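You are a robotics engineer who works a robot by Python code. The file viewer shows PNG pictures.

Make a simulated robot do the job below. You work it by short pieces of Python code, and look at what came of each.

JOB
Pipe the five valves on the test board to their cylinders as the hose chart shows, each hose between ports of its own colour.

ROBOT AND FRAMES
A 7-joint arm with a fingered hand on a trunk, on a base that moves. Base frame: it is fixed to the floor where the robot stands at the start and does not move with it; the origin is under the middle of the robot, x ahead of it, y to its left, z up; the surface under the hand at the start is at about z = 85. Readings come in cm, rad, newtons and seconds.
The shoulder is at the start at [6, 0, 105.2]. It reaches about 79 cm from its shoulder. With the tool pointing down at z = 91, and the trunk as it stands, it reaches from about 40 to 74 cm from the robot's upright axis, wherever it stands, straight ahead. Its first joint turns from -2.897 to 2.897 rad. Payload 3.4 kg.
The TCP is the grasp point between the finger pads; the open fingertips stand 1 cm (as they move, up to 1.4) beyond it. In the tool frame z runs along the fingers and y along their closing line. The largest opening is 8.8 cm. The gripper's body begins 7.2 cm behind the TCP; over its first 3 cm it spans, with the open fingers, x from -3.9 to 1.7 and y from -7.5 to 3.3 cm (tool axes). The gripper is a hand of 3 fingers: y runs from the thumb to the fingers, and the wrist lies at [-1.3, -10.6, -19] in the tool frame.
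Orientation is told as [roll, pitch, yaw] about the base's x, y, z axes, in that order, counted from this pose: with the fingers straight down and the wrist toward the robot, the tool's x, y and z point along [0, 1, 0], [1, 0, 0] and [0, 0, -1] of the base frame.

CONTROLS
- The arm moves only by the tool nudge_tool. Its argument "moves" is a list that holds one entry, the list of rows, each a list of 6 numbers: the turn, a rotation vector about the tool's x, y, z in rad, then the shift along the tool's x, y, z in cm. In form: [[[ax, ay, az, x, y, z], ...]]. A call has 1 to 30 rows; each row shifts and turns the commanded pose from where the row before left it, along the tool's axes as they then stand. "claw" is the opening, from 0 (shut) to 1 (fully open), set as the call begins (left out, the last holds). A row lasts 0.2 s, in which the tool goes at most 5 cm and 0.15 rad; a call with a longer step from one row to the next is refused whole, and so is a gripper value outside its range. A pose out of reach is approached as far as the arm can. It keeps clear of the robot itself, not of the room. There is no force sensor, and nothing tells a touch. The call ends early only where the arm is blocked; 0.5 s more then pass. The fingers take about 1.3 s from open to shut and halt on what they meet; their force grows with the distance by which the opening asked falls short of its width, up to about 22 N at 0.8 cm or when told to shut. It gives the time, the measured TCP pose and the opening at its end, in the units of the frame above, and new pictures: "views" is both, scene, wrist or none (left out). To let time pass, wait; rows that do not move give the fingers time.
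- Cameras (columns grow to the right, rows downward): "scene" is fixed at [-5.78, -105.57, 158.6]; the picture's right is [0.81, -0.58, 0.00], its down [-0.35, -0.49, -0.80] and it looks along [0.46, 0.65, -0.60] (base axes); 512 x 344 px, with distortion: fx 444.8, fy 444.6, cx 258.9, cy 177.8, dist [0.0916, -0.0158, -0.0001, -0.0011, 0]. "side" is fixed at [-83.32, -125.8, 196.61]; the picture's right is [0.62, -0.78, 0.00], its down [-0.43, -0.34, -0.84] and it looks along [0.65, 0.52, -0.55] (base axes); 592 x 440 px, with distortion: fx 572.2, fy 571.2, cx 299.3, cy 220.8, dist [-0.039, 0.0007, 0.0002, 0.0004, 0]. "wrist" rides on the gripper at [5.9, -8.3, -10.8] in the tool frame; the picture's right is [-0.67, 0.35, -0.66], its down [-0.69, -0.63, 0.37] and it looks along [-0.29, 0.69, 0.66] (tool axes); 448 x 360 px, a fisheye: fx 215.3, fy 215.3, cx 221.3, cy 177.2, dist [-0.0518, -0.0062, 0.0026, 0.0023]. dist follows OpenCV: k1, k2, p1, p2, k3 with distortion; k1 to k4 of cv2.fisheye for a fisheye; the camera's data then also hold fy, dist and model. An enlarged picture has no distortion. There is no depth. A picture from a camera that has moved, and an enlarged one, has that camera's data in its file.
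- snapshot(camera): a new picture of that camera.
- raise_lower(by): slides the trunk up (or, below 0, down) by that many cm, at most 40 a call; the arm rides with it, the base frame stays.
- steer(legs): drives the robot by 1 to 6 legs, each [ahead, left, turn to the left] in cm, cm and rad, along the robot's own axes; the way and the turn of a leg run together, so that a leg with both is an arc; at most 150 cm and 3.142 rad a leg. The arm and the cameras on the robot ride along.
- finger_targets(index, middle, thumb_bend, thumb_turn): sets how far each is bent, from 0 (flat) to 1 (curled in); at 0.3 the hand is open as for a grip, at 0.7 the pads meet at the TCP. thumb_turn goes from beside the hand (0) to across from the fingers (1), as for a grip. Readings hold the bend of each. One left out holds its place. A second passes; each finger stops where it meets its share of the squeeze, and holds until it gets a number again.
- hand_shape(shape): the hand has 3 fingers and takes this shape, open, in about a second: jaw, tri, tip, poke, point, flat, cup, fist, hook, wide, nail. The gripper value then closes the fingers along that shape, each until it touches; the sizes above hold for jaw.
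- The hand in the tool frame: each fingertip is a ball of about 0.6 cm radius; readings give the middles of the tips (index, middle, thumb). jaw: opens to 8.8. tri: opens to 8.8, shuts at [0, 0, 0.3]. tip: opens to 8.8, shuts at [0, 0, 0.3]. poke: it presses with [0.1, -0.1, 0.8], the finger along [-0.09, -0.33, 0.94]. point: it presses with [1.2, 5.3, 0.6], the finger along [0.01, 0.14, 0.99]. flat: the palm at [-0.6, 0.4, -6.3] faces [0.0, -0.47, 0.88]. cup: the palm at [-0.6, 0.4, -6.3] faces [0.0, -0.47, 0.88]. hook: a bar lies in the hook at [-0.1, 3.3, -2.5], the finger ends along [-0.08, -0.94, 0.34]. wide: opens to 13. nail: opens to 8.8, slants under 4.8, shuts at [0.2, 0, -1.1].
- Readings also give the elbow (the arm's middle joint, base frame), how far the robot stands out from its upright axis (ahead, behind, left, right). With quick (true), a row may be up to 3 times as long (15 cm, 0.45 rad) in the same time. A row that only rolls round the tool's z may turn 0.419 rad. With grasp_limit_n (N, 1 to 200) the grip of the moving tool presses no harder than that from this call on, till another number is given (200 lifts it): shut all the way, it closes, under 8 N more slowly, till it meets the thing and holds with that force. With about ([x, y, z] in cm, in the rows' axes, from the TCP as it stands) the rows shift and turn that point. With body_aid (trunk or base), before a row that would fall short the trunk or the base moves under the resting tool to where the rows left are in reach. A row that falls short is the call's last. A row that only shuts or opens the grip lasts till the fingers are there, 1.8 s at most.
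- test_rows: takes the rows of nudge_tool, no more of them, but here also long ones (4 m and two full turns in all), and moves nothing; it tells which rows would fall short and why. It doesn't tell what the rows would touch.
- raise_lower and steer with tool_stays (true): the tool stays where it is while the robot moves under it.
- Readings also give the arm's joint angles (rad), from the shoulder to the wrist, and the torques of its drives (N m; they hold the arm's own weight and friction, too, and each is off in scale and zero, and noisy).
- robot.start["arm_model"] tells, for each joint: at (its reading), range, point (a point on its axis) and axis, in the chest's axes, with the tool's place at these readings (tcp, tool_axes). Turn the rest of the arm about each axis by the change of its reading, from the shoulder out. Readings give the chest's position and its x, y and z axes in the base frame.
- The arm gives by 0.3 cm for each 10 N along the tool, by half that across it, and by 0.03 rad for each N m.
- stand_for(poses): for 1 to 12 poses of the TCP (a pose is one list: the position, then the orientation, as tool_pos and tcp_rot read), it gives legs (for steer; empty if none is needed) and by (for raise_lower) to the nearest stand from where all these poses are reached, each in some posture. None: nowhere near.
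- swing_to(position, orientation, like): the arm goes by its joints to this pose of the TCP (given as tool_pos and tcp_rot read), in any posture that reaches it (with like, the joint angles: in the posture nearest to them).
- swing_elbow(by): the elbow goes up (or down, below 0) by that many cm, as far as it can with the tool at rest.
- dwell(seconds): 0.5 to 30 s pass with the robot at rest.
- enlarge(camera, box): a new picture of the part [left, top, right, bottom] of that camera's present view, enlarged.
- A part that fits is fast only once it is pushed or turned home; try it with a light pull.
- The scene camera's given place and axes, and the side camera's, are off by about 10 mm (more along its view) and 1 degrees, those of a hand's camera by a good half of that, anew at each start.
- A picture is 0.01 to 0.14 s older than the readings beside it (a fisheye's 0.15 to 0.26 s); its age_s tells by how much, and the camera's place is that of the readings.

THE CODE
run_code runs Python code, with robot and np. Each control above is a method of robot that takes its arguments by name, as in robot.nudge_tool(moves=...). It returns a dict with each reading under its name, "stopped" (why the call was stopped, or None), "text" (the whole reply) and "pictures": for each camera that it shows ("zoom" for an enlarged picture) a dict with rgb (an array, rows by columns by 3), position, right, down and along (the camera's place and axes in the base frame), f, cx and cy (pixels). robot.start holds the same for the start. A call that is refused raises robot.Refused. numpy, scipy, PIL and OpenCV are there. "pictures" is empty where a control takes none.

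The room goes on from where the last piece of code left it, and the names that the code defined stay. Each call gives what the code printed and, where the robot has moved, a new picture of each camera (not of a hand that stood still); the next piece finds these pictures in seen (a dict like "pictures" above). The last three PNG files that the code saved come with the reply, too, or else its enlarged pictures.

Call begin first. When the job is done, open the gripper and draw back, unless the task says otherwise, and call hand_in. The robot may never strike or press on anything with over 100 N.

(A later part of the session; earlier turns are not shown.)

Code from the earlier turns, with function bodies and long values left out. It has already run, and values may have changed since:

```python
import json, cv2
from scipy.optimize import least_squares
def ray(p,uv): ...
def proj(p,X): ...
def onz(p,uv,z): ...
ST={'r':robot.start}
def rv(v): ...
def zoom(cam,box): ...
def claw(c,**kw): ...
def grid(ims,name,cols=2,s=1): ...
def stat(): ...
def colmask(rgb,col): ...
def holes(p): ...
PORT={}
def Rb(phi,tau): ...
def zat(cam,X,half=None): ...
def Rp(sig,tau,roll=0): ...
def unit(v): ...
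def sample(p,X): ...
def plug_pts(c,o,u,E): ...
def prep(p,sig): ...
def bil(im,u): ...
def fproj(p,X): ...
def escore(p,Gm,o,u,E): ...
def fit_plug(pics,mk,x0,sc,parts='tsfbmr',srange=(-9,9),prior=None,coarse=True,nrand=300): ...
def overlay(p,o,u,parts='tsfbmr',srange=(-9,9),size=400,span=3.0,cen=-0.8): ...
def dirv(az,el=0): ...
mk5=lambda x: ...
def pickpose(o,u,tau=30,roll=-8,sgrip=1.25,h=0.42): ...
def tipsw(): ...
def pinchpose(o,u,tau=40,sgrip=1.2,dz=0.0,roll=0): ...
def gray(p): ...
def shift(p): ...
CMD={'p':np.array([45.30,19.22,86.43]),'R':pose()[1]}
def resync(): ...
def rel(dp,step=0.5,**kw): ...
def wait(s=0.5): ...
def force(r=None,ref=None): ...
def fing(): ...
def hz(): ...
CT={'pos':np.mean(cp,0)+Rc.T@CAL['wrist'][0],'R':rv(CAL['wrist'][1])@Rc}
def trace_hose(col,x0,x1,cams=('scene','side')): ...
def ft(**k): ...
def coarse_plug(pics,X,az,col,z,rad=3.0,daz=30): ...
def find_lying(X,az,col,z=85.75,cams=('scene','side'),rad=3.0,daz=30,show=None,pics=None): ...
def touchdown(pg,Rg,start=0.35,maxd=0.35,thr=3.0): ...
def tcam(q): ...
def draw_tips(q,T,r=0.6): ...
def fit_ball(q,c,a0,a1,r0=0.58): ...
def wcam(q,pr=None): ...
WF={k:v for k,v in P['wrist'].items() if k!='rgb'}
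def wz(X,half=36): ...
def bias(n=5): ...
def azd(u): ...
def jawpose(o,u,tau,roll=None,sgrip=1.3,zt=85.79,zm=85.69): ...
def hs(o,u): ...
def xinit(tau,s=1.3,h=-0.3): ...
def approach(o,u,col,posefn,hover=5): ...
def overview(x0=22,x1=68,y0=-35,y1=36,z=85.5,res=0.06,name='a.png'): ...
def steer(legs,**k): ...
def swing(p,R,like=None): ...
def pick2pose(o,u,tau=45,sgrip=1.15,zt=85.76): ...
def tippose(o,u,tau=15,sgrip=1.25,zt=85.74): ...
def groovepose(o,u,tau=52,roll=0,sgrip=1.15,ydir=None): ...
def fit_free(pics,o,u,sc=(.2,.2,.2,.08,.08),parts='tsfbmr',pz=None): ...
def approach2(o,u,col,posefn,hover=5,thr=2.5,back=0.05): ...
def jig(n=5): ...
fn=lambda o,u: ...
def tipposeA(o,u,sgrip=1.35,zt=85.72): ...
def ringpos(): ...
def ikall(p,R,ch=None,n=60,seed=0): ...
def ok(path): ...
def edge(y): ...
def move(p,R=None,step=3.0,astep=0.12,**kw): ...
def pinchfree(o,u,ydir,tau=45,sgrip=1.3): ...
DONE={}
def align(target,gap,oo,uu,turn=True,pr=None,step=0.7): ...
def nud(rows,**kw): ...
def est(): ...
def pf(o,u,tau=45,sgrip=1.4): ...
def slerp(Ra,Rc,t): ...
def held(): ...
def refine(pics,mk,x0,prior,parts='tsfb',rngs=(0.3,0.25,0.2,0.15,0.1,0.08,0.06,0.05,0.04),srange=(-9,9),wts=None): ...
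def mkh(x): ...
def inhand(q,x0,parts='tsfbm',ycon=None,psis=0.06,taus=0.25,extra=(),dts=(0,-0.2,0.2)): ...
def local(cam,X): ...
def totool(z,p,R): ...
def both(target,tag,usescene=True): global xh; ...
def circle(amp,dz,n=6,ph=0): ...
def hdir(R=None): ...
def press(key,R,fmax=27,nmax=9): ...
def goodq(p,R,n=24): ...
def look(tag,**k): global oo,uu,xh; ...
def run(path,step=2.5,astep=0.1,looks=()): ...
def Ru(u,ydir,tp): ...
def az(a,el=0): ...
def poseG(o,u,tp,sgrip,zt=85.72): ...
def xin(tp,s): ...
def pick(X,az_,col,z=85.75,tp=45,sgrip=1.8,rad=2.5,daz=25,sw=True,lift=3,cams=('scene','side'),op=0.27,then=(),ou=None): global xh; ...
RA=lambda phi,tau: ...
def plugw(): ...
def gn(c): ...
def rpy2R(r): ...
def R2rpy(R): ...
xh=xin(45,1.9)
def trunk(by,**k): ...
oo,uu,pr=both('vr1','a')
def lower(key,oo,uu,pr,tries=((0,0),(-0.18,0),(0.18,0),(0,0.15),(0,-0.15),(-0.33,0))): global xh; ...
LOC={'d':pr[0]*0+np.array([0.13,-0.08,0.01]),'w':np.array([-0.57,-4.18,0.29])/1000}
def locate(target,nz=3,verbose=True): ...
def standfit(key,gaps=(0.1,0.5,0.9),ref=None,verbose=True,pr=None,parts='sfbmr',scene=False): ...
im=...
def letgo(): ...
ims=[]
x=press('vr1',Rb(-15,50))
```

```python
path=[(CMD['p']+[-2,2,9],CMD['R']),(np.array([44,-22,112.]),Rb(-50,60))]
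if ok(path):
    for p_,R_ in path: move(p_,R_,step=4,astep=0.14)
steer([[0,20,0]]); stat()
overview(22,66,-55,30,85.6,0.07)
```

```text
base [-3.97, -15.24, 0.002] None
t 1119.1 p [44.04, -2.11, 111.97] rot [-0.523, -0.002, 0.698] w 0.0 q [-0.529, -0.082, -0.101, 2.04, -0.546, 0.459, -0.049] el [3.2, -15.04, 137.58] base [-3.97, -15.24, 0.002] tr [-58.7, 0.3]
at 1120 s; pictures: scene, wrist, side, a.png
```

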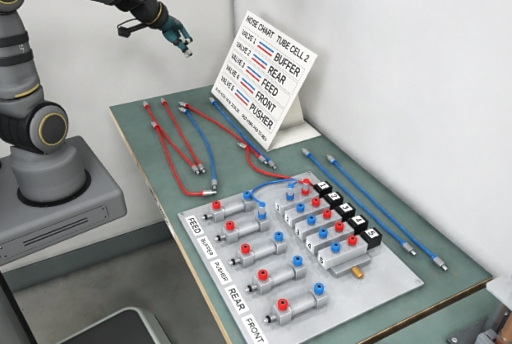

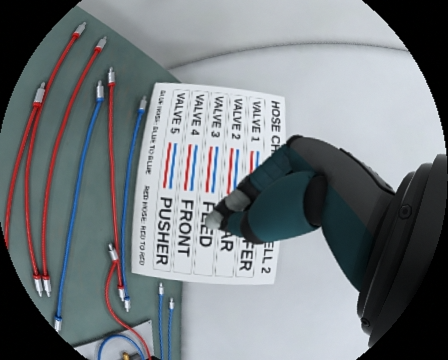

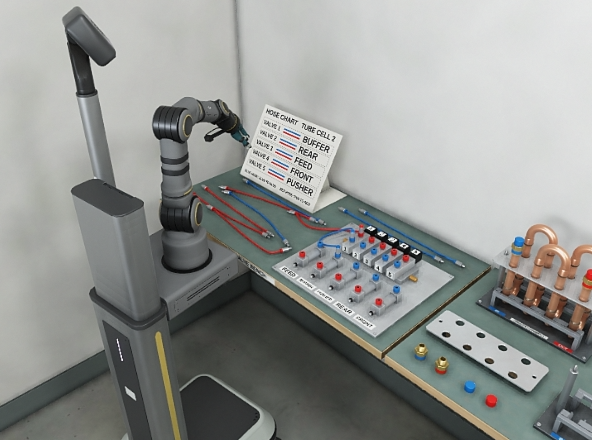

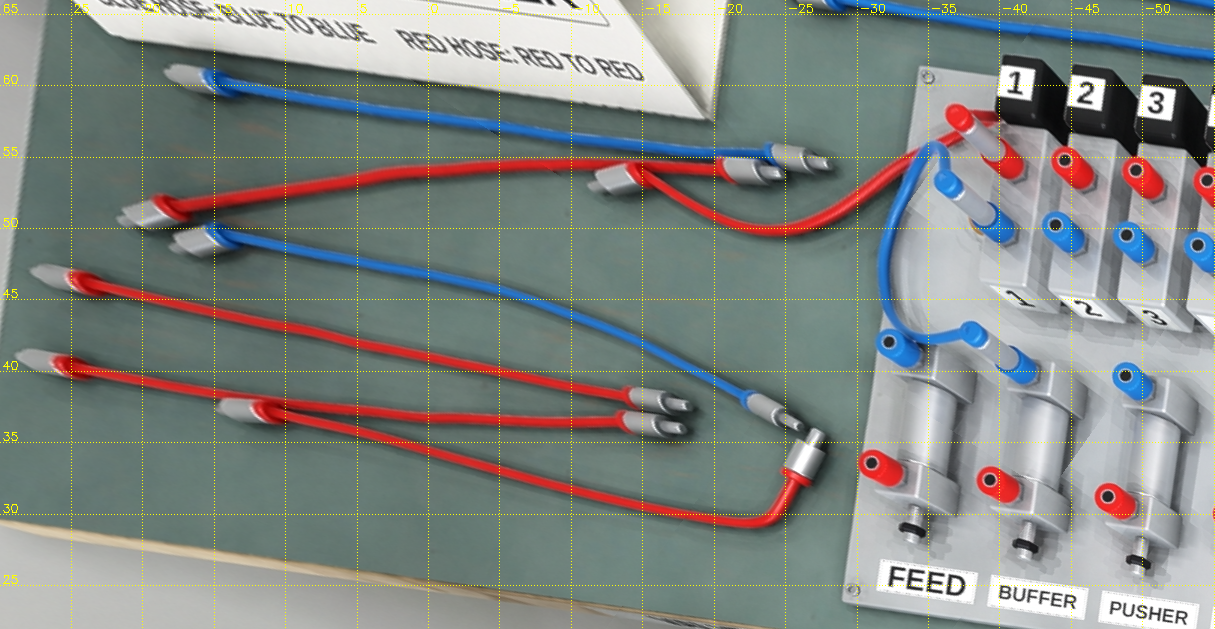

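```python
X=np.array([50.5,-22,85.5])
pics=[zat('scene',X),zat('side',X),wz(X,40)]
def mark(p,pts,col=(255,255,0)):
    im=p['rgb'].copy()
    for v in proj(p,np.array(pts,float).reshape(-1,3)): cv2.circle(im,(int(v[0]),int(v[1])),3,col,-1)
    return im
grid([mark(p,[[49.8,-24.5,85.35],[50.2,-22,85.35],[51.3,-19.5,85.35]]) for p in pics],'a.png',3)
```

```text
at 1122 s; pictures: a.png
```

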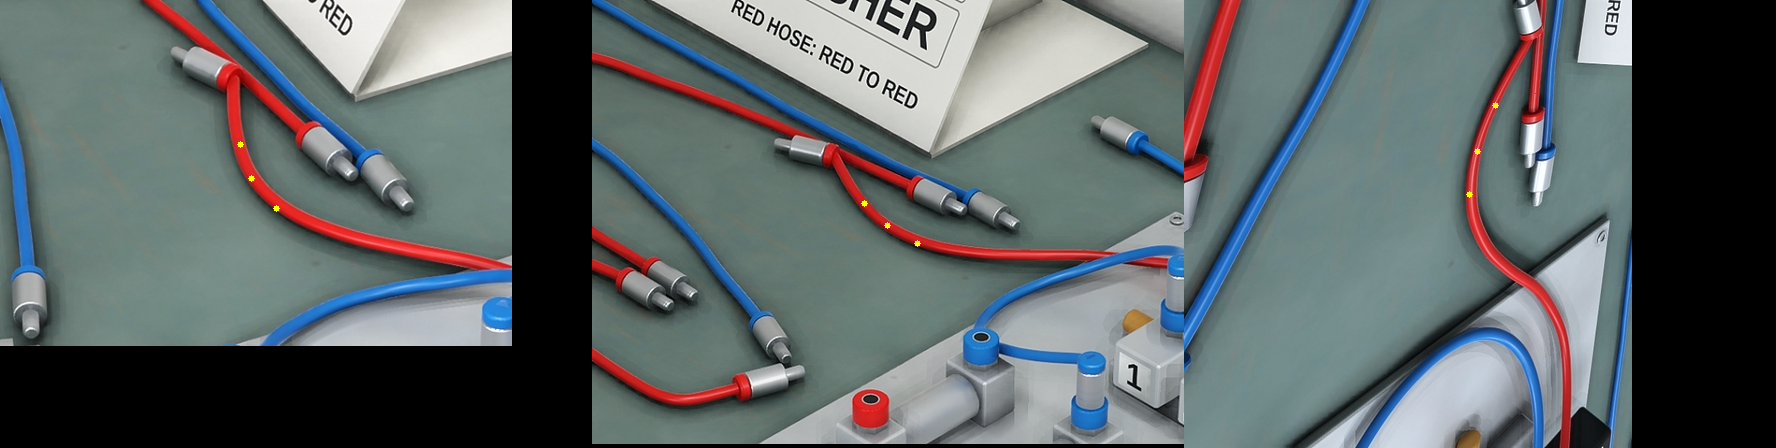

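```python
def hosedrag(X,a,dests,tau=30,op=0.16,zt=85.68,sw=True,R=None,lift=0.4):
    "pinch a lying hose at X (it runs along azimuth a) and slide it through dests"
    R=Rp(a,tau) if R is None else R; m=R@np.array([0.05,-0.05,0.3]); pg=np.r_[X[:2],zt]-m
    claw(op)
    if sw: swing(pg+[0,0,12],R,like=goodq(pg+[0,0,8],R))
    ds=[(np.r_[d[:2],zt+(d[2] if len(d)>2 else lift)]-m,R) for d in dests]
    if not ok([(pg+[0,0,4],R),(pg,R)]+ds): return False
    move(pg+[0,0,4],R); move(pg+[0,0,1.2],R,step=1.4); r0=move(pg+[0,0,0.6],R,step=0.3); pg=pg-bias(3); z=0.3
    while z>-0.3:
        r=move(pg+[0,0,z],R,step=0.2); z-=0.1
        if force(r,r0)[2]>2.5: break
    claw(0.0,grasp_limit_n=8); wait(); ims.append(hz()); print('hose pinch w',ST['r']['width'],ST['r']['fingertips'])
    rel([0,0,0.2])
    for p_,R_ in ds: move(p_,R_,step=1.2)
    ims.append(hz()); rel([0,0,-lift+0.2]); claw(0.27); rel([0,0,6],step=2); return True
ims=[]
hosedrag(np.array([50.9,-20.0]),65,[(47,-22),(43.5,-24.5)])
move(CMD['p']+[-2,6,8],step=3); wait()
ims+=[zat('scene',np.array([48,-21,86.]),36),zat('side',np.array([48,-21,86.]),40)]
grid(ims,'a.png',2)
```

```text
hose pinch w 0.0 [[0.12, 0.3, 0.19], [-0.82, -0.3, -4.21], [0.12, -0.72, 0.33]]
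at 1147 s; pictures: scene, wrist, side, a.png
```

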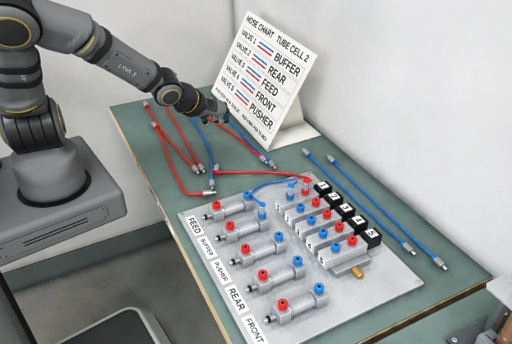

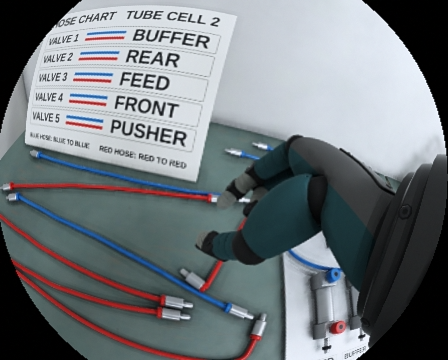

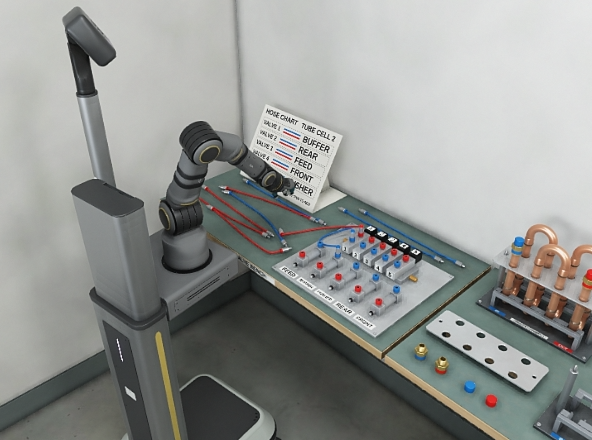

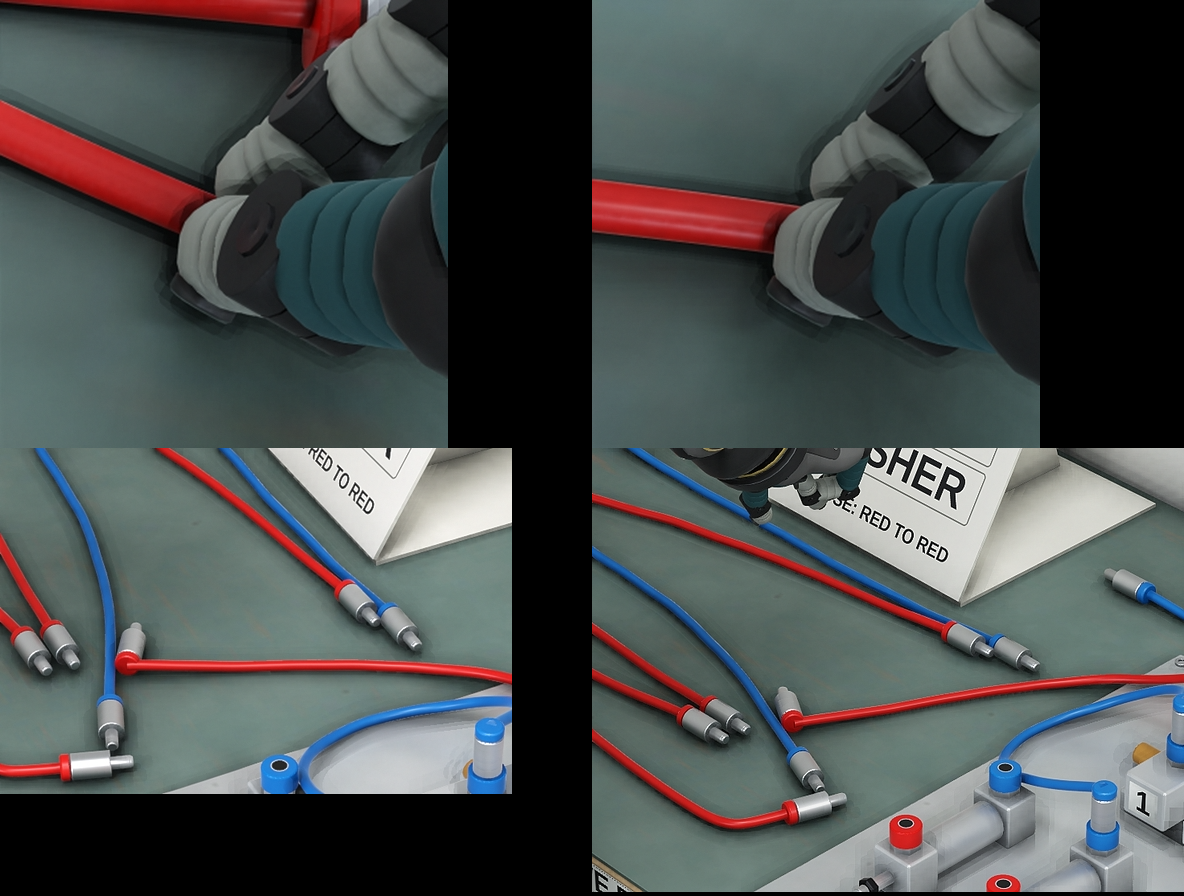

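```python
ims=[]
o,u=find_lying(np.array([41.2,-18.7]),50,'r',rad=1.5,show=ims); ring=o-2.7*u; print(ring)
z=zat('scene',np.array([44,-22,86.]),30)
def hosepts(z,col,X,zz=85.4,rad=1.2):
    "centre and direction of a lying hose near X"
    m=colmask(z['rgb'],col); yy,xx=np.nonzero(m); Pn=np.array([onz(z,np.array(v,float),zz) for v in zip(xx[::3],yy[::3])])[:,:2]
    Q=Pn[np.linalg.norm(Pn-np.array(X)[:2],axis=1)<rad]; c=Q.mean(0); Q=Pn[np.linalg.norm(Pn-c,axis=1)<rad]; c=Q.mean(0)
    d=np.linalg.svd(Q-c)[2][0]; return c,np.degrees(np.arctan2(d[1],d[0]))%180
c,a=hosepts(z,'r',ring[:2]+4.5*az(-38)[:2],85.55); print(c,a)
c=c-[0.25,0]
hosedrag(c,a,[c+4.5*az(-25)[:2]],tau=20)
move(CMD['p']+[-2,6,8],step=3); wait()
ims+=[zat('scene',np.array([45,-21,86.]),30),zat('side',np.array([45,-21,86.]),36)]
grid(ims,'a.png',3)
```

```text
plug [ 41.57 -17.99  85.75] az 50.6 scores 4.3 0.51
[ 39.85 -20.07  85.75]
[ 43.68 -22.45] 142.26357312545179
hose pinch w 0.0 [[0.1, 0.27, 0.35], [-0.71, -0.3, -4.39], [0.12, -0.63, 0.4]]
at 1165 s; pictures: scene, wrist, side, a.png
```

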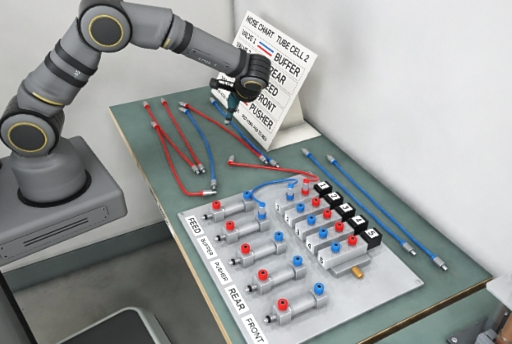

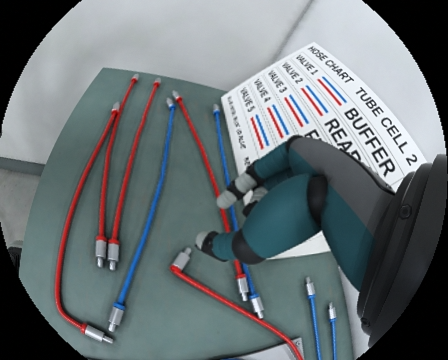

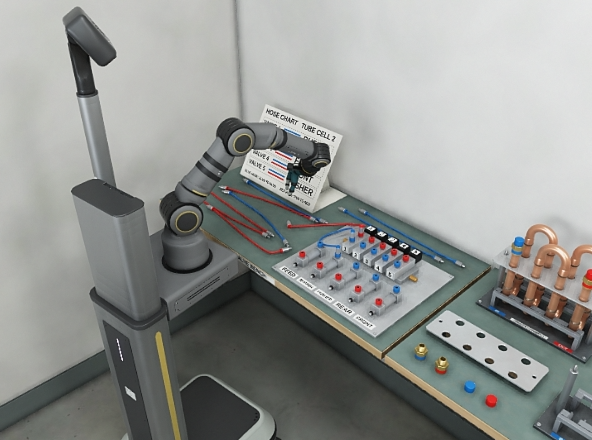

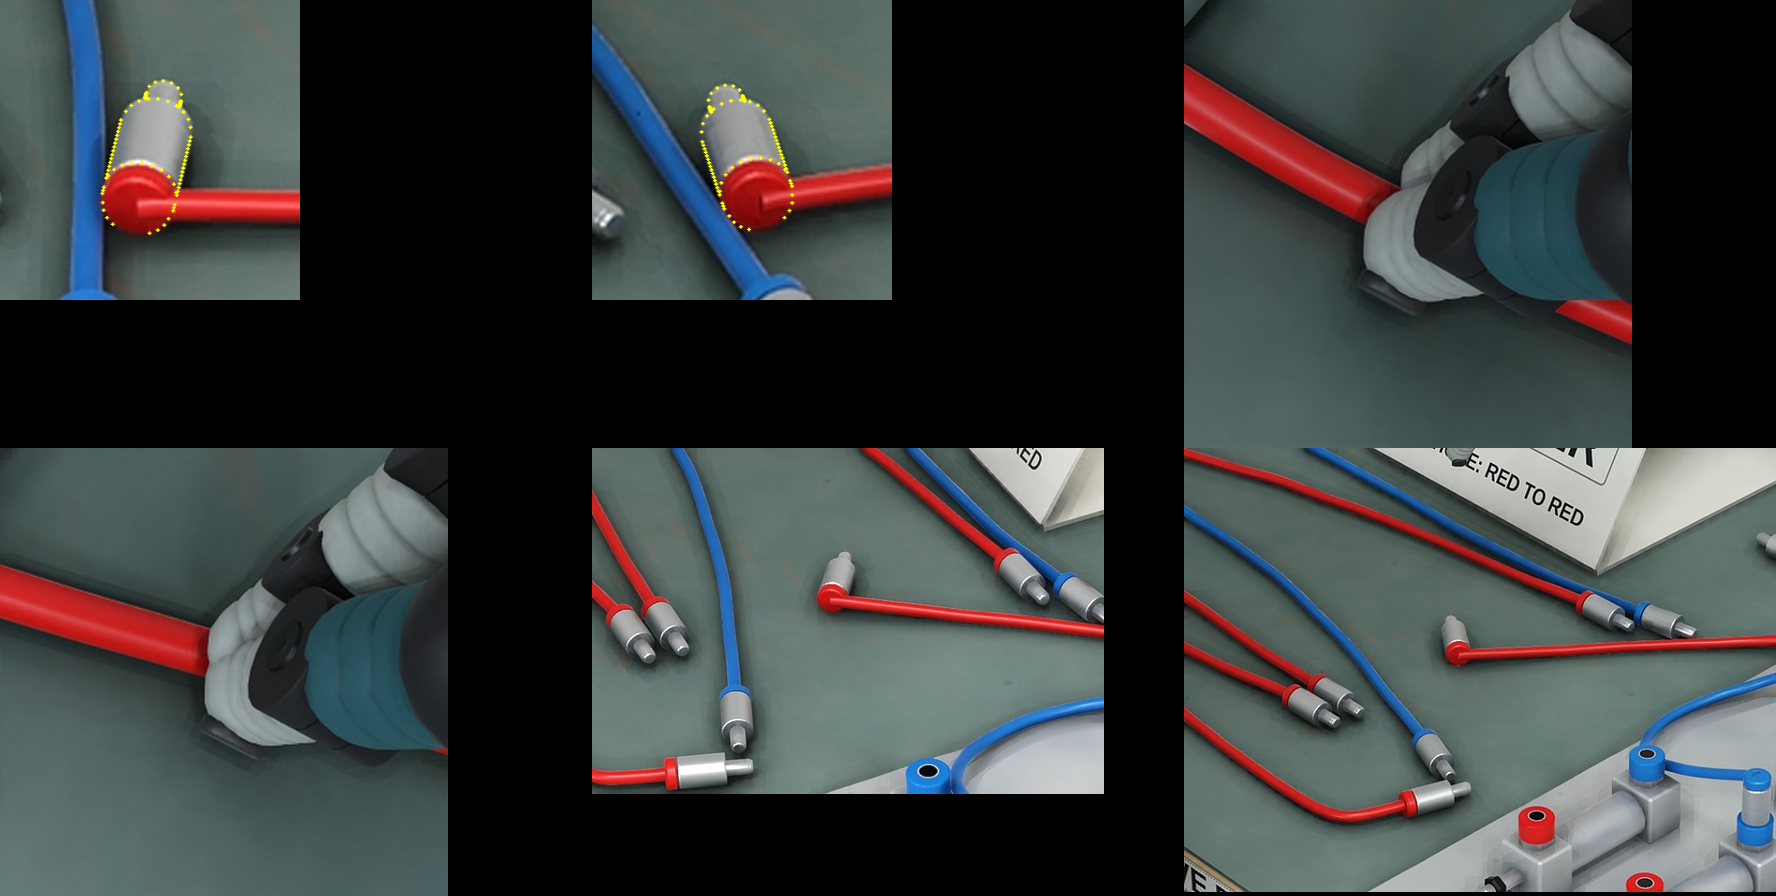

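```python
ims=[]
move(CMD['p']+[-4,0,8],step=3); steer([[-5,9,0]]); trunk(-6.3)
Ra=Rp(50,45)
pathB=[(np.array([45,-22,96.]),slerp(Ra,Rb(-115,45),0.55)),(np.array([42,-28,101.]),Rb(-100,45)),(np.array([36,-37,102.]),Rb(-60,45)),(np.array([31,-43,99.]),Rb(-25,45)),(PORT['cr2']+[0,0,5.4],Rb(-20,45))]
g=pick([46.3,-18.3],50,'r',tp=45,sgrip=1.5,then=pathB+[(PORT['cr2']+[0,0,1.5],Rb(-20,45))]); stat()
if g and ok(pathB):
    g=run(pathB,step=2.0,astep=0.12,looks=(1,)); 
    if g: wait(); look('hover')
    ims.append(zat('scene',PORT['cr2']+[4,4,2],40))
grid(ims,'a.png',3)
```

```text
base [-9.35, -6.44, 0.001] None
plug [ 47.22 -17.    85.75] az 46.9 scores 4.4 0.44
plug [ 46.96 -16.99  85.75] az 47.0 scores 3.6 0.47
touch [(0.22, np.float64(0.0)), (0.14, np.float64(0.3)), (0.06, np.float64(-0.5)), (-0.02, np.float64(1.9)), (-0.1, np.float64(1.8)), (-0.18, np.float64(2.9))] tips [85.86 88.37 85.88]
lift t 1185.5 o [0.88 0.19 1.54] h,s [-0.46  1.71] tau,psi [45.26  2.74] sc 0.53 w 1.3 [[0.05, 1.16, 0.37], [-0.01, -1.19, 0.3]]
t 1185.5 p [45.8, -18.17, 88.8] rot [0.784, 0.002, -0.753] w 1.3 q [0.276, 0.518, -0.194, 2.08, -0.855, -0.574, 1.616] el [12.06, -11.09, 125.99] base [-9.35, -6.45, 0.001] tr [-52.3, 6.7]
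w1 t 1189.6 o [ 1.07 -0.11  1.16] h,s [-0.15  1.57] tau,psi [41.72  3.28] sc 0.53 w 1.16 [[-0.04, 0.89, 0.28], [-0.01, -1.19, 0.3]]
hover t 1195.2 o [ 0.97 -0.12  1.41] h,s [-0.53  1.62] tau,psi [37.26  1.84] sc 0.46 w 0.46 [[0.16, 0.9, 0.34], [0.01, -1.13, 0.34]]
at 1195 s; pictures: scene, wrist, side, a.png
```

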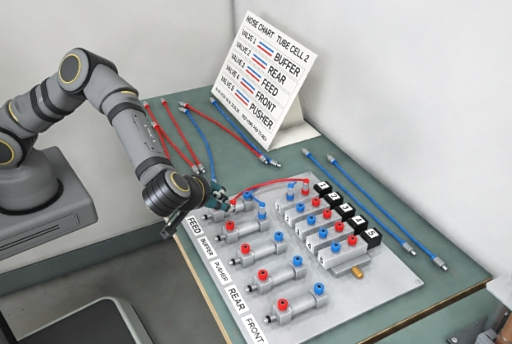

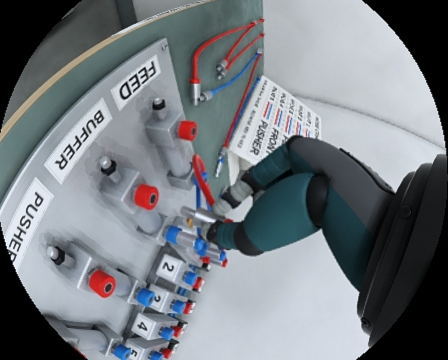

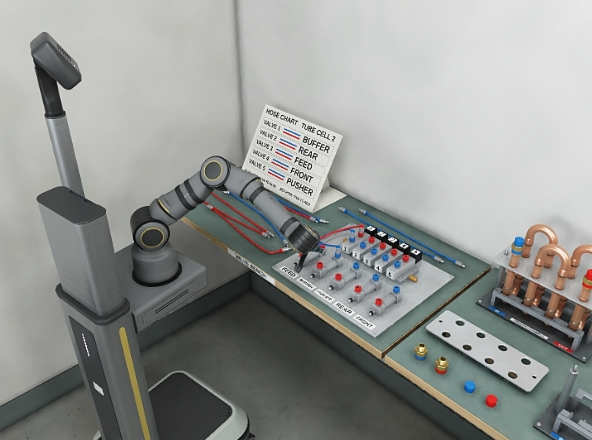

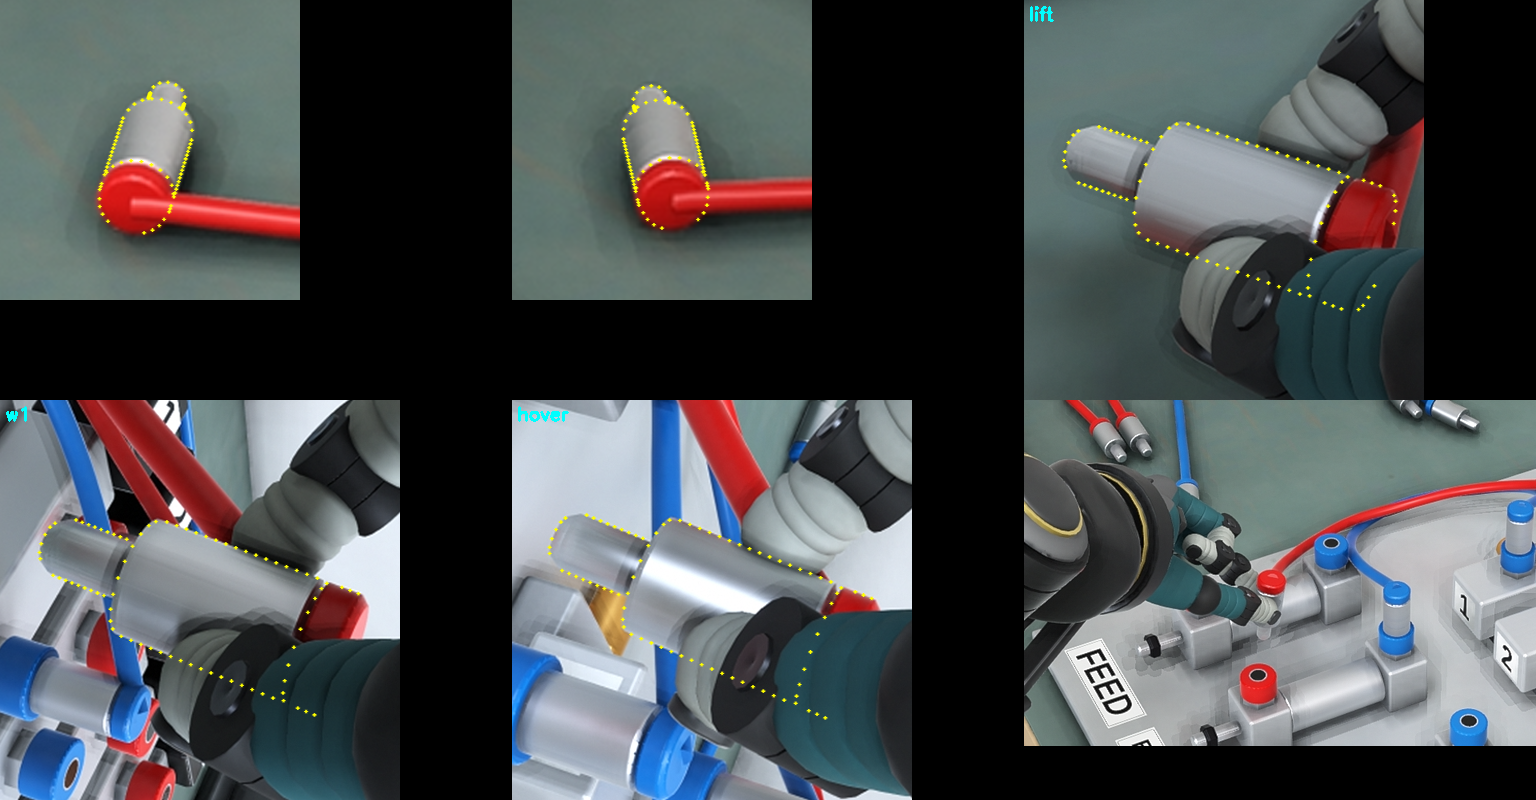

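```python
def both(target,tag,usescene=True,parts='tsfbmr',show=True):
    global xh,oo,uu
    pr=locate(target,verbose=False); p,R,_=pr; ex=[]
    if usescene:
        z,n=local('scene',PORT[target]+[0,0,1.5])
        if n: ex=[totool(z,p,R)]
    xh,oo,uu,s,im=inhand(hz(),xh,parts=parts,psis=0.12,extra=ex,dts=(0,))
    cv2.putText(im,tag,(5,20),0,0.6,(0,255,255),2)
    if ex: im[220:,220:]=overlay(ex[0],oo,uu,size=180)
    if show: ims.append(im)
    print(' ',tag,'h,s',np.array(hs(oo,uu)),'tau,psi',np.degrees(xh[3:]).round(1),'sc %.2f'%s,'tip-port',p+R@(oo+1.2*uu)-PORT[target],'axis',R@uu,'n',pr[2],len(ex),'w',ST['r']['width'])
    return oo,uu,pr
def insert(key,scene=True,first=True,offs=((0,0),(0,0),(-0.17,0),(0.17,0))):
    if first: align(key,0.8,oo,uu); wait()
    _,_,pr=both(key,'a',scene)
    if np.linalg.norm((pr[1]@uu)[:2])>0.06: align(key,0.6,oo,uu,pr=pr); wait(); _,_,pr=both(key,'b',scene)
    for k,(a,b) in enumerate(offs):
        p,R,_=pr; e=p+R@(oo+1.2*uu)-PORT[key]; sight=unit(np.r_[(R@(oo-CT['pos']))[:2],0])
        c=CMD['p']-e+a*sight
        if k: c[2]=cz; rel([0,0,0.5],step=0.3)
        cz=c[2]
        move(c+[0,0,0.3],step=0.4); r0=move(c+[0,0,0.12],step=0.2); move(c+[0,0,-0.12],step=0.12); r=move(c+[0,0,-0.32],step=0.1); F=force(r,r0); wait()
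        _,_,pr=both(key,'try%d'%k,scene,parts='sfbmr'); tip=pr[0]+pr[1]@(oo+1.2*uu)-PORT[key]; print('   F',F.round(1))
        if not held(): print('lost'); return 0
        if tip[2]<-0.16 and F[2]<3.5 or tip[2]<-0.21: break
    else: rel([0,0,0.8]); return 0
    x,im=standfit(key,[1.2+tip[2]],scene=scene)
    for i in range(5):
        c=-np.clip(x[1:3]*2.5*0.6,-0.15,0.15); rel(np.r_[c,0]); r=circle(0.09,0.17 if F[2]<4.5 else 0.07,ph=i); F=force(r,r0)
        x,im=standfit(key,[x[0]-0.1],scene=scene); print('   F',F.round(1),r['width'])
        if x[0]<0.76 or not held(): break
    ims.append(im); return 1.2-x[0]
def press(key,R,nmax=10,scene=False):
    h=hdir(R); top=PORT[key]+[0,0,3.4]
    path=[(top-2.5*h+[0,0,2.4],R),(top-1.0*h+[0,0,1.8],R)]
    if not ok(path+[(top+[0,0,-0.6],R)]): return None
    move(*path[0],step=1.5,astep=0.1); claw(0.05,grasp_limit_n=20); move(*path[1],step=1.5); wait()
    DONE[key]=1; pr=locate(key,verbose=False); x,im=standfit(key,[0.5,0.8],pr=pr,scene=scene); ims.append(im)
    if x[0]>1.0 or np.linalg.norm(x[1:3])>0.25: print('too shallow'); DONE.pop(key); return x
    u=unit(np.array([-x[1],-x[2],-1.])); Tp=PORT[key]-u*(x[0]+2.7); ti=np.array(ST['r']['fingertips'])[0]
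    pn=Tp+[0,0,0.6+0.5]-pr[1]@ti; move(CMD['p']+pn-pr[0],step=0.7)
    ra=rel([0,0,-0.1]); rb=rel([0,0,-0.1]); r0={'joint torques':np.mean([ra['joint torques'],rb['joint torques']],0)}
    zc=CMD['p'][2]-0.3; g0=x[0]
    rel([0,0,-0.45],step=0.25); rel(np.r_[PORT[key][:2]-Tp[:2],0]+0.08*h+[0,0,-0.25],step=0.2); done=0
    for i in range(nmax):
        over=(zc-CMD['p'][2])-(g0-x[0])
        r=circle(0.16,float(np.clip(0.85-over,0,0.25)),ph=i); F=force(r,r0)
        x,im=standfit(key,[max(0,x[0]-0.3),x[0]],verbose=False)
        print('  press %d over %.2f F %s gap %.2f lean %.1f %.1f'%(i,(zc-CMD['p'][2])-(g0-x[0]),F.round(0),x[0],*np.degrees(x[1:3])),r['fingertips'][0])
        if r['bad'] or F[2]>45: break
        if x[0]<0.06:
            done+=1
            if done>=2: break
        c=-np.clip(x[1:3]*3.0*0.6,-0.15,0.15)
        if x[0]>0.12 and np.linalg.norm(c)>0.05: rel(np.r_[c,0])
    rel([0,0,1.0]); rel([0,0,1.2],step=1.2); wait(); x,im=standfit(key,[0,x[0]]); ims.append(im); return x
ims=[]
d=insert('cr2'); print('depth',d)
if d>0.38:
    letgo(); x=press('cr2',Rb(-20,50))
stat(); grid(ims,'a.png',4)
```

```text
locate ['cr2', 'cr1', 'cr3', 'cb3'] d [0.15 0.05 0.02] res 0.2
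  tip-port [ 0.23 -0.03  2.49] axis [-0.11  0.08 -0.99]
  a h,s [-0.8   1.68] tau,psi [34.   0.6] sc 0.33 tip-port [0.11 0.07 0.76] axis [-0.07  0.   -1.  ] n 4 1 w 0.46
  tip-port [0.11 0.07 0.76] axis [-0.07  0.   -1.  ]
  b h,s [-0.78  1.66] tau,psi [33.7  0. ] sc 0.32 tip-port [-0.06 -0.09  0.62] axis [-0.   -0.01 -1.  ] n 2 1 w 0.46
  try0 h,s [-0.54  1.44] tau,psi [37.8  3. ] sc 0.18 tip-port [-0.11 -0.17 -0.04] axis [ 0.08  0.01 -1.  ] n 0 1 w 0.0
   F [ 0.6 -0.6 -0. ]
lost
depth 0
t 1201.3 p [28.96, -43.4, 92.92] rot [-0.986, 0.012, 1.213] w 0.0 q [0.59, 0.894, -0.874, 1.651, -1.464, -1.716, -0.394] el [13.49, -20.56, 119.67] base [-9.35, -6.45, 0.001] tr [-52.3, 6.7]
at 1202 s; pictures: scene, wrist, side, a.png
```

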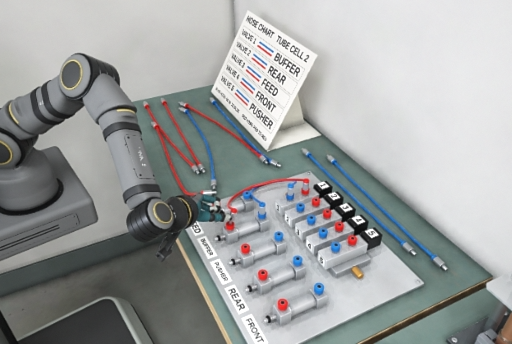

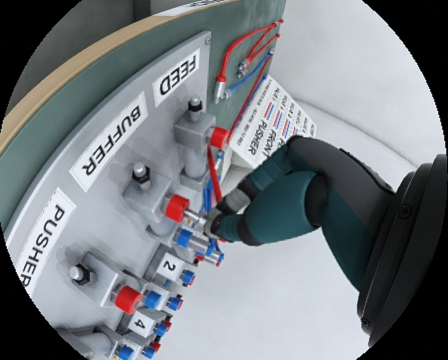

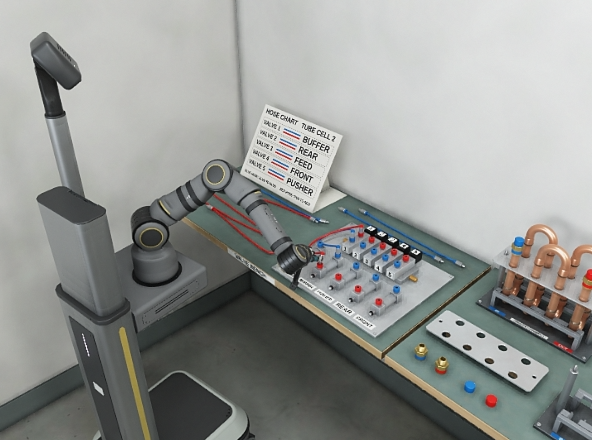

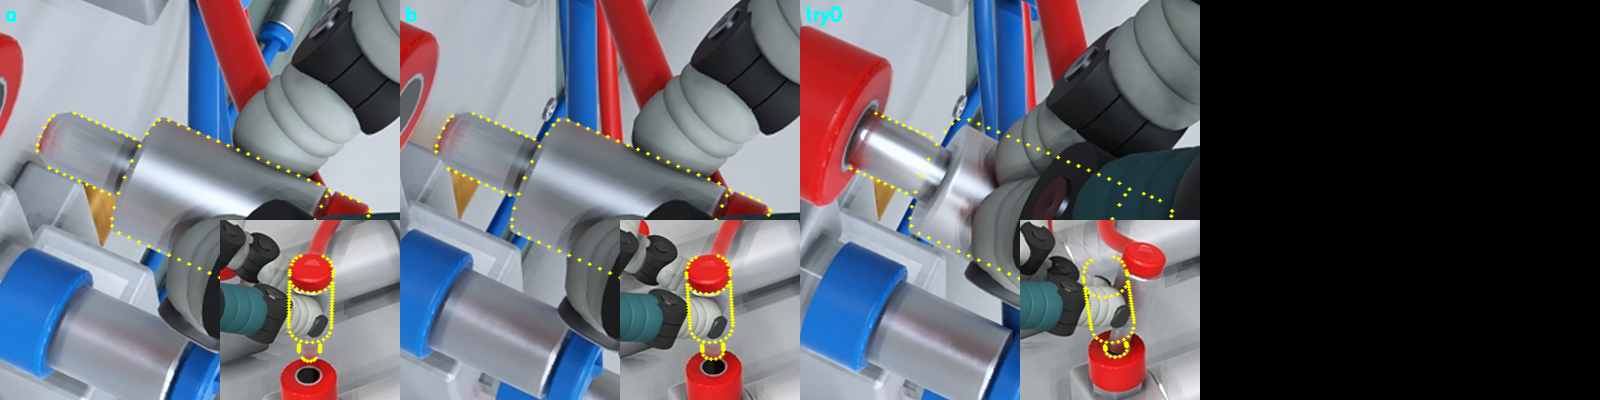

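```python
X=PORT['cr2']+[0.5,0,1.8]; pr=locate('cr2')
w=wcam(zoom('wrist',[165,175,245,255]),pr[:2]); z,n=local('scene',X); z2,n2=local('side',X); print(n,n2)
P0=PORT['cr2']
def mkl(x):
    u=unit(np.array([-x[1],-x[2],-1.])); return P0+np.r_[x[3:5],0]-u*x[0],u
res=[refine([z,w],mkl,[1.1,lx,ly,0,0],lambda x:np.array([x[3]/0.1,x[4]/0.1,(x[0]-1.1)/0.2]),'sfbmr') for lx,ly in ((0.4,-0.1),(0.5,-0.2),(0.3,-0.2))]
print(res); x,s=max(res,key=lambda a:a[1]); o,u=mkl(x)
grid([overlay(p,o,u,size=450) for p in (w,z,z2)],'a.png',3)
```

```text
1 5
[(array([ 1.17,  0.4 ,  0.01, -0.13, -0.14]), np.float64(0.3300950493705993)), (array([ 1.14,  0.49, -0.07, -0.16, -0.1 ]), np.float64(0.2111624513638252)), (array([ 1.04,  0.3 , -0.09, -0.11, -0.09]), np.float64(0.25293801067260513))]
at 1204 s; pictures: a.png
```

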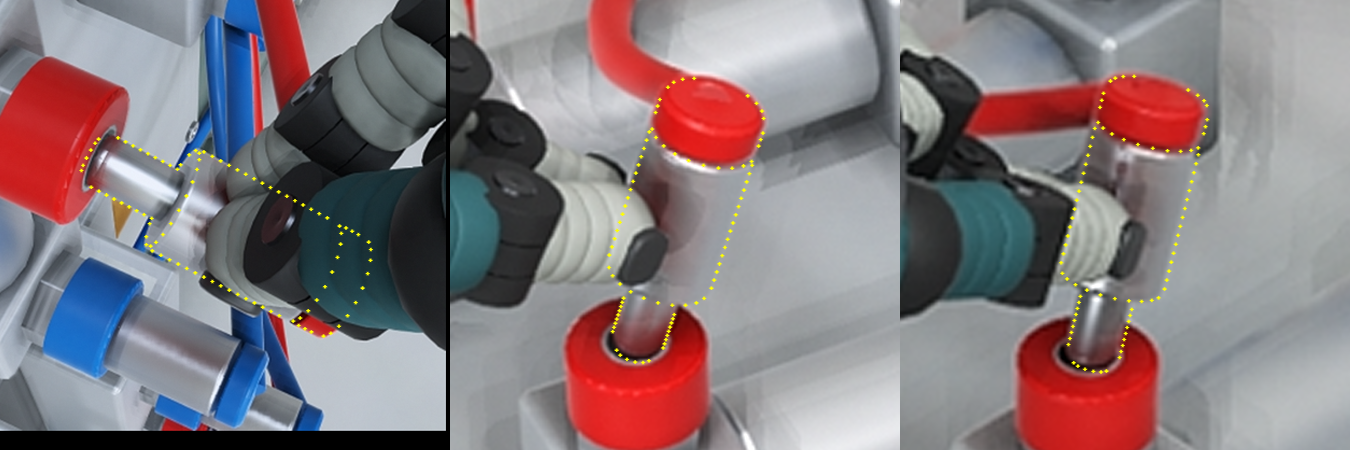

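```python
ims=[]
move(CMD['p']-0.5*hdir(),step=0.3); claw(0.25,grasp_limit_n=9); wait()
Rn=Ru(u,az(72),46); m=np.array([0.05,-0.05,0.3]); pn=o-1.6*u-Rn@m-LOC['d']
if ok([(pn-1.8*hdir()+[0,0,0.8],Rn),(pn,Rn)]):
    move(pn-1.8*hdir()+[0,0,0.8],Rn,step=0.6,astep=0.08); wait()
    pr=locate('cr2'); w=wcam(zoom('wrist',[150,165,240,255]),pr[:2]); z,n=local('scene',X)
    x,s=refine([z,w],mkl,x,lambda x:np.array([x[3]/0.1,x[4]/0.1,(x[0]-1.1)/0.2]),'sfbmr'); o,u=mkl(x); print(x,s)
    ims+=[overlay(p,o,u,size=400) for p in (w,z)]
grid(ims,'a.png',3)
```

```text
locate ['cr1', 'cr3', 'vr3', 'vb3', 'cb3', 'vb2'] d [0.14 0.09 0.08] res 0.7
[ 1.03  0.23 -0.14 -0.06  0.09] 0.1463240413086843
at 1210 s; pictures: scene, wrist, side, a.png
```

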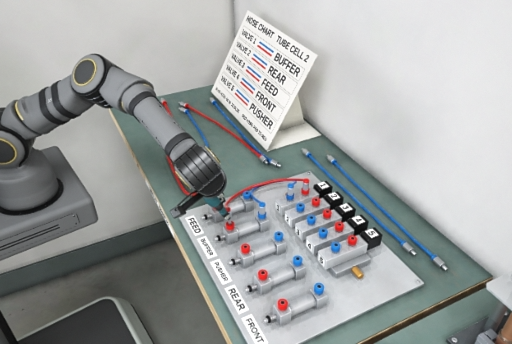

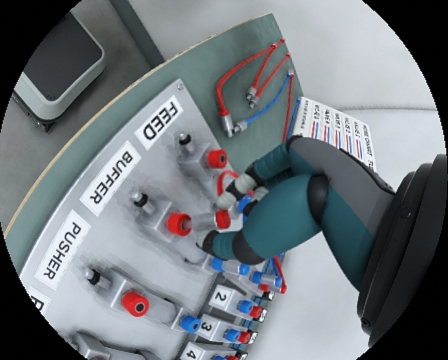

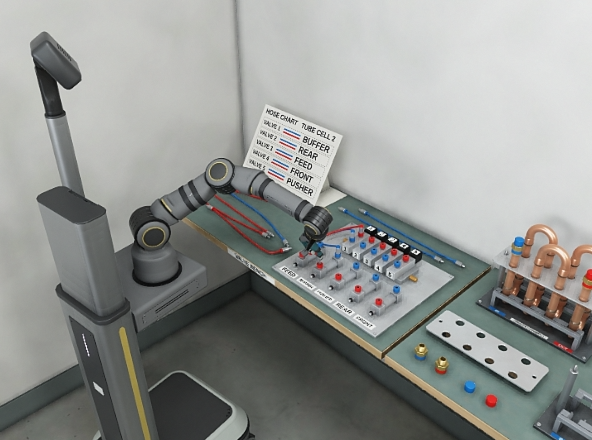

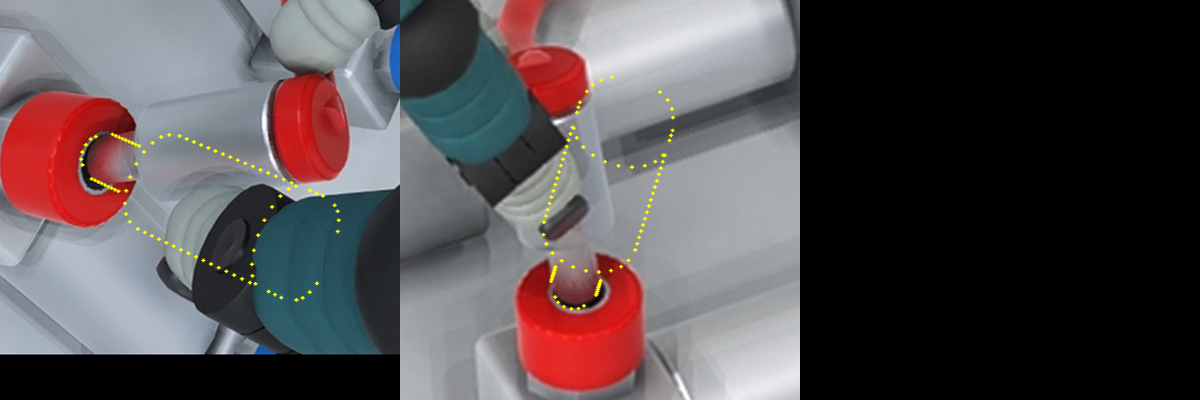

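```python
def leanfit(key,starts,pics):
    P0=PORT[key]
    def mkl(x):
        u=unit(np.array([-x[1],-x[2],-1.])); return P0+np.r_[x[3:5],0]-u*x[0],u
    res=[refine(pics,mkl,[1.1,lx,ly,0,0],lambda x:np.array([x[3]/0.1,x[4]/0.1,(x[0]-1.1)/0.2]),'sfbmr') for lx,ly in starts]
    x,s=max(res,key=lambda a:a[1]); print(x,s); return mkl(x)
z2,n2=local('side',X)
o,u=leanfit('cr2',[(0.1,0.35),(0.2,0.3),(0,0.25),(0.25,0.45),(-0.1,0.35)],[z,w]); print(o,u)
grid([overlay(p,o,u,size=400) for p in (w,z,z2)],'a.png',3)
```

```text
[1.02 0.03 0.3  0.01 0.05] 0.38133589420555675
[ 29.9  -43.36  91.44] [-0.03 -0.29 -0.96]
at 1210 s; pictures: a.png
```

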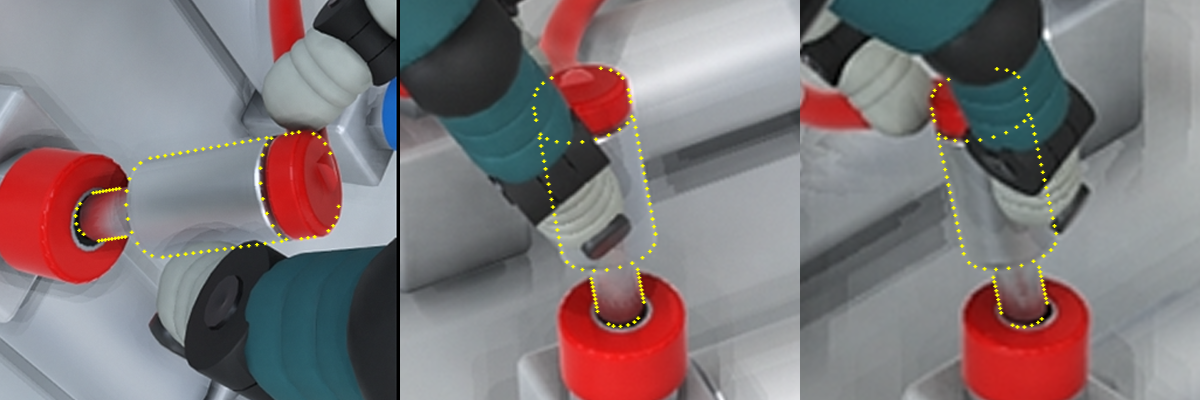

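```python
ims=[]
tw=tipsw()[[0,2]]+LOC['d']; print(tw,'ring top',o-2.7*u)
Rn=Ru(u,az(72),55); pn=o-1.75*u-Rn@m-LOC['d']; print(pn,CMD['p'])
if ok([(pn,Rn)]):
    move(pn-0.9*hdir(),Rn,step=0.4,astep=0.06); move(pn,Rn,step=0.3); wait()
    pr=locate('cr2'); w=wcam(zoom('wrist',[160,170,245,255]),pr[:2]); z,n=local('scene',X)
    o,u=leanfit('cr2',[(0.03,0.3),(0.2,0.25),(0.35,0.1),(0.1,0.1)],[z,w]); print(o,u,'pinch centre',pr[0]+pr[1]@m,'axis pt',o-1.75*u)
    ims+=[overlay(p,o,u,size=400) for p in (w,z)]
    grid(ims,'a.png',3)
```

```text
[[ 29.5  -41.37  93.6 ]
 [ 28.54 -44.7   94.08]] ring top [ 29.98 -42.58  94.02]
[ 29.71 -42.78  93.27] [ 28.86 -43.06  94.04]
  locate ['cr1', 'cr3', 'vb3', 'cb3'] d [0.11 0.06 0.05] res 0.8
[1.04 0.29 0.23 0.03 0.02] 0.3923580958425397
[ 30.18 -43.46  91.43] [-0.27 -0.21 -0.94] pinch centre [ 29.92 -42.93  93.03] axis pt [ 30.65 -43.08  93.08]
at 1213 s; pictures: scene, wrist, side, a.png
```

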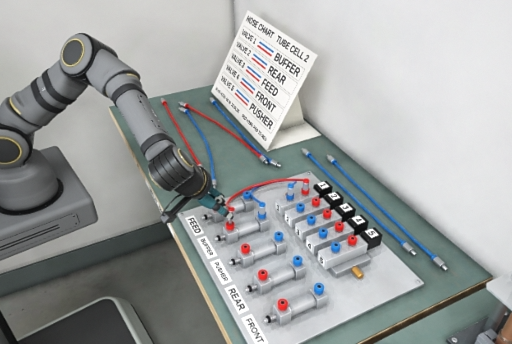

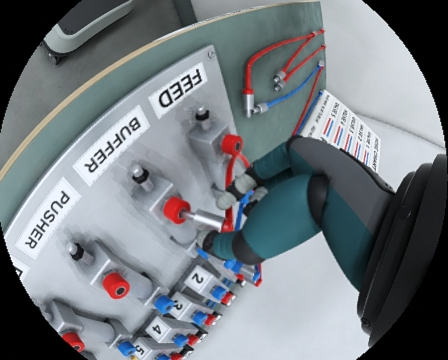

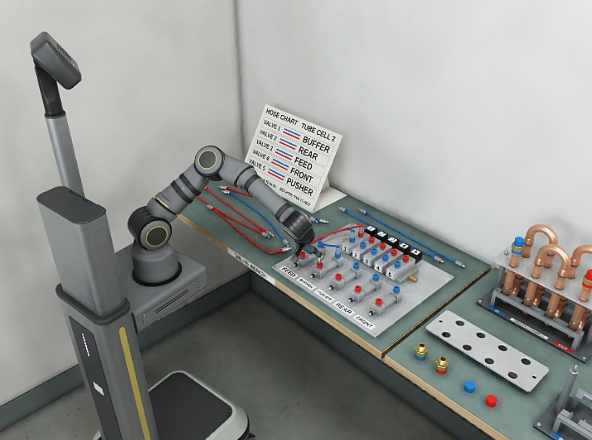

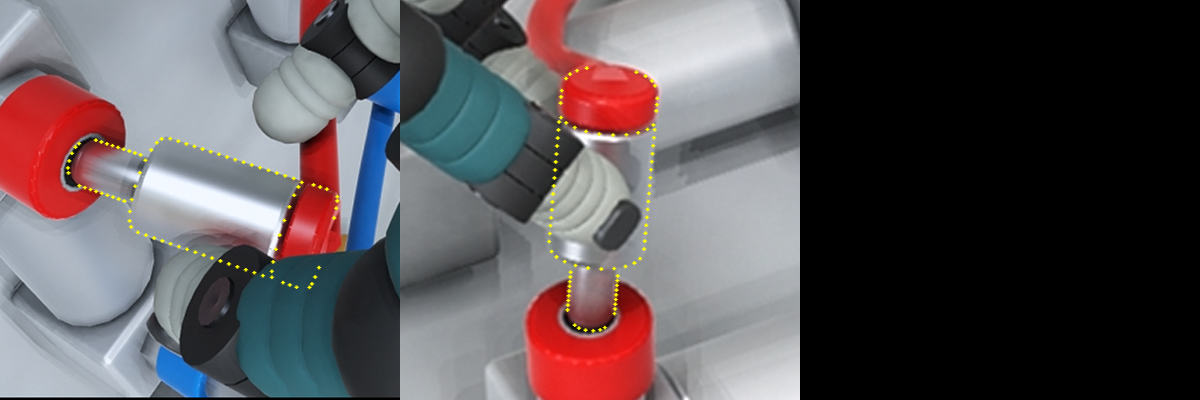

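```python
ims=[]
Rn=Ru(u,az(72),30); pn=o-1.45*u-Rn@m-LOC['d']
if ok([(pn,Rn)]):
    move(pn-0.4*hdir(),Rn,step=0.3,astep=0.06); move(pn,Rn,step=0.2); wait()
    pr=locate('cr2'); w=wcam(zoom('wrist',[160,170,245,255]),pr[:2]); z,n=local('scene',X)
    o,u=leanfit('cr2',[(0.03,0.3),(0.29,0.23),(0.38,0.05)],[z,w]); c=pr[0]+pr[1]@m; e=(o-c)-u*((o-c)@u); print(o,u,'off',e,'s',(o-c)@u)
    ims+=[overlay(p,o,u,size=400) for p in (w,z)]
    if np.linalg.norm(e)<0.6:
        rel(e,step=0.2); claw(0.0,grasp_limit_n=8); wait(); print(held(),ST['r']['fingertips']); xh=xin(30,1.45); both('cr2','re',parts='sfbmr')
    grid(ims,'a.png',3)
```

```text
locate ['cr1', 'cr3', 'cb3'] d [ 0.14 -0.02  0.04] res 0.1
[1.03 0.36 0.27 0.04 0.03] 0.3955166037152947
[ 30.23 -43.42  91.4 ] [-0.33 -0.24 -0.91] off [ 0.08  0.14 -0.07] s 1.4026532391869218
True [[0.07, 0.86, 0.36], [-0.68, -0.3, -4.67], [-0.02, -1.32, 0.16]]
  re h,s [-0.23  1.6 ] tau,psi [27.4 -5.4] sc 0.33 tip-port [-0.09 -0.17 -0.08] axis [-0.34 -0.29 -0.9 ] n 3 1 w 0.93
at 1221 s; pictures: scene, wrist, side, a.png
```

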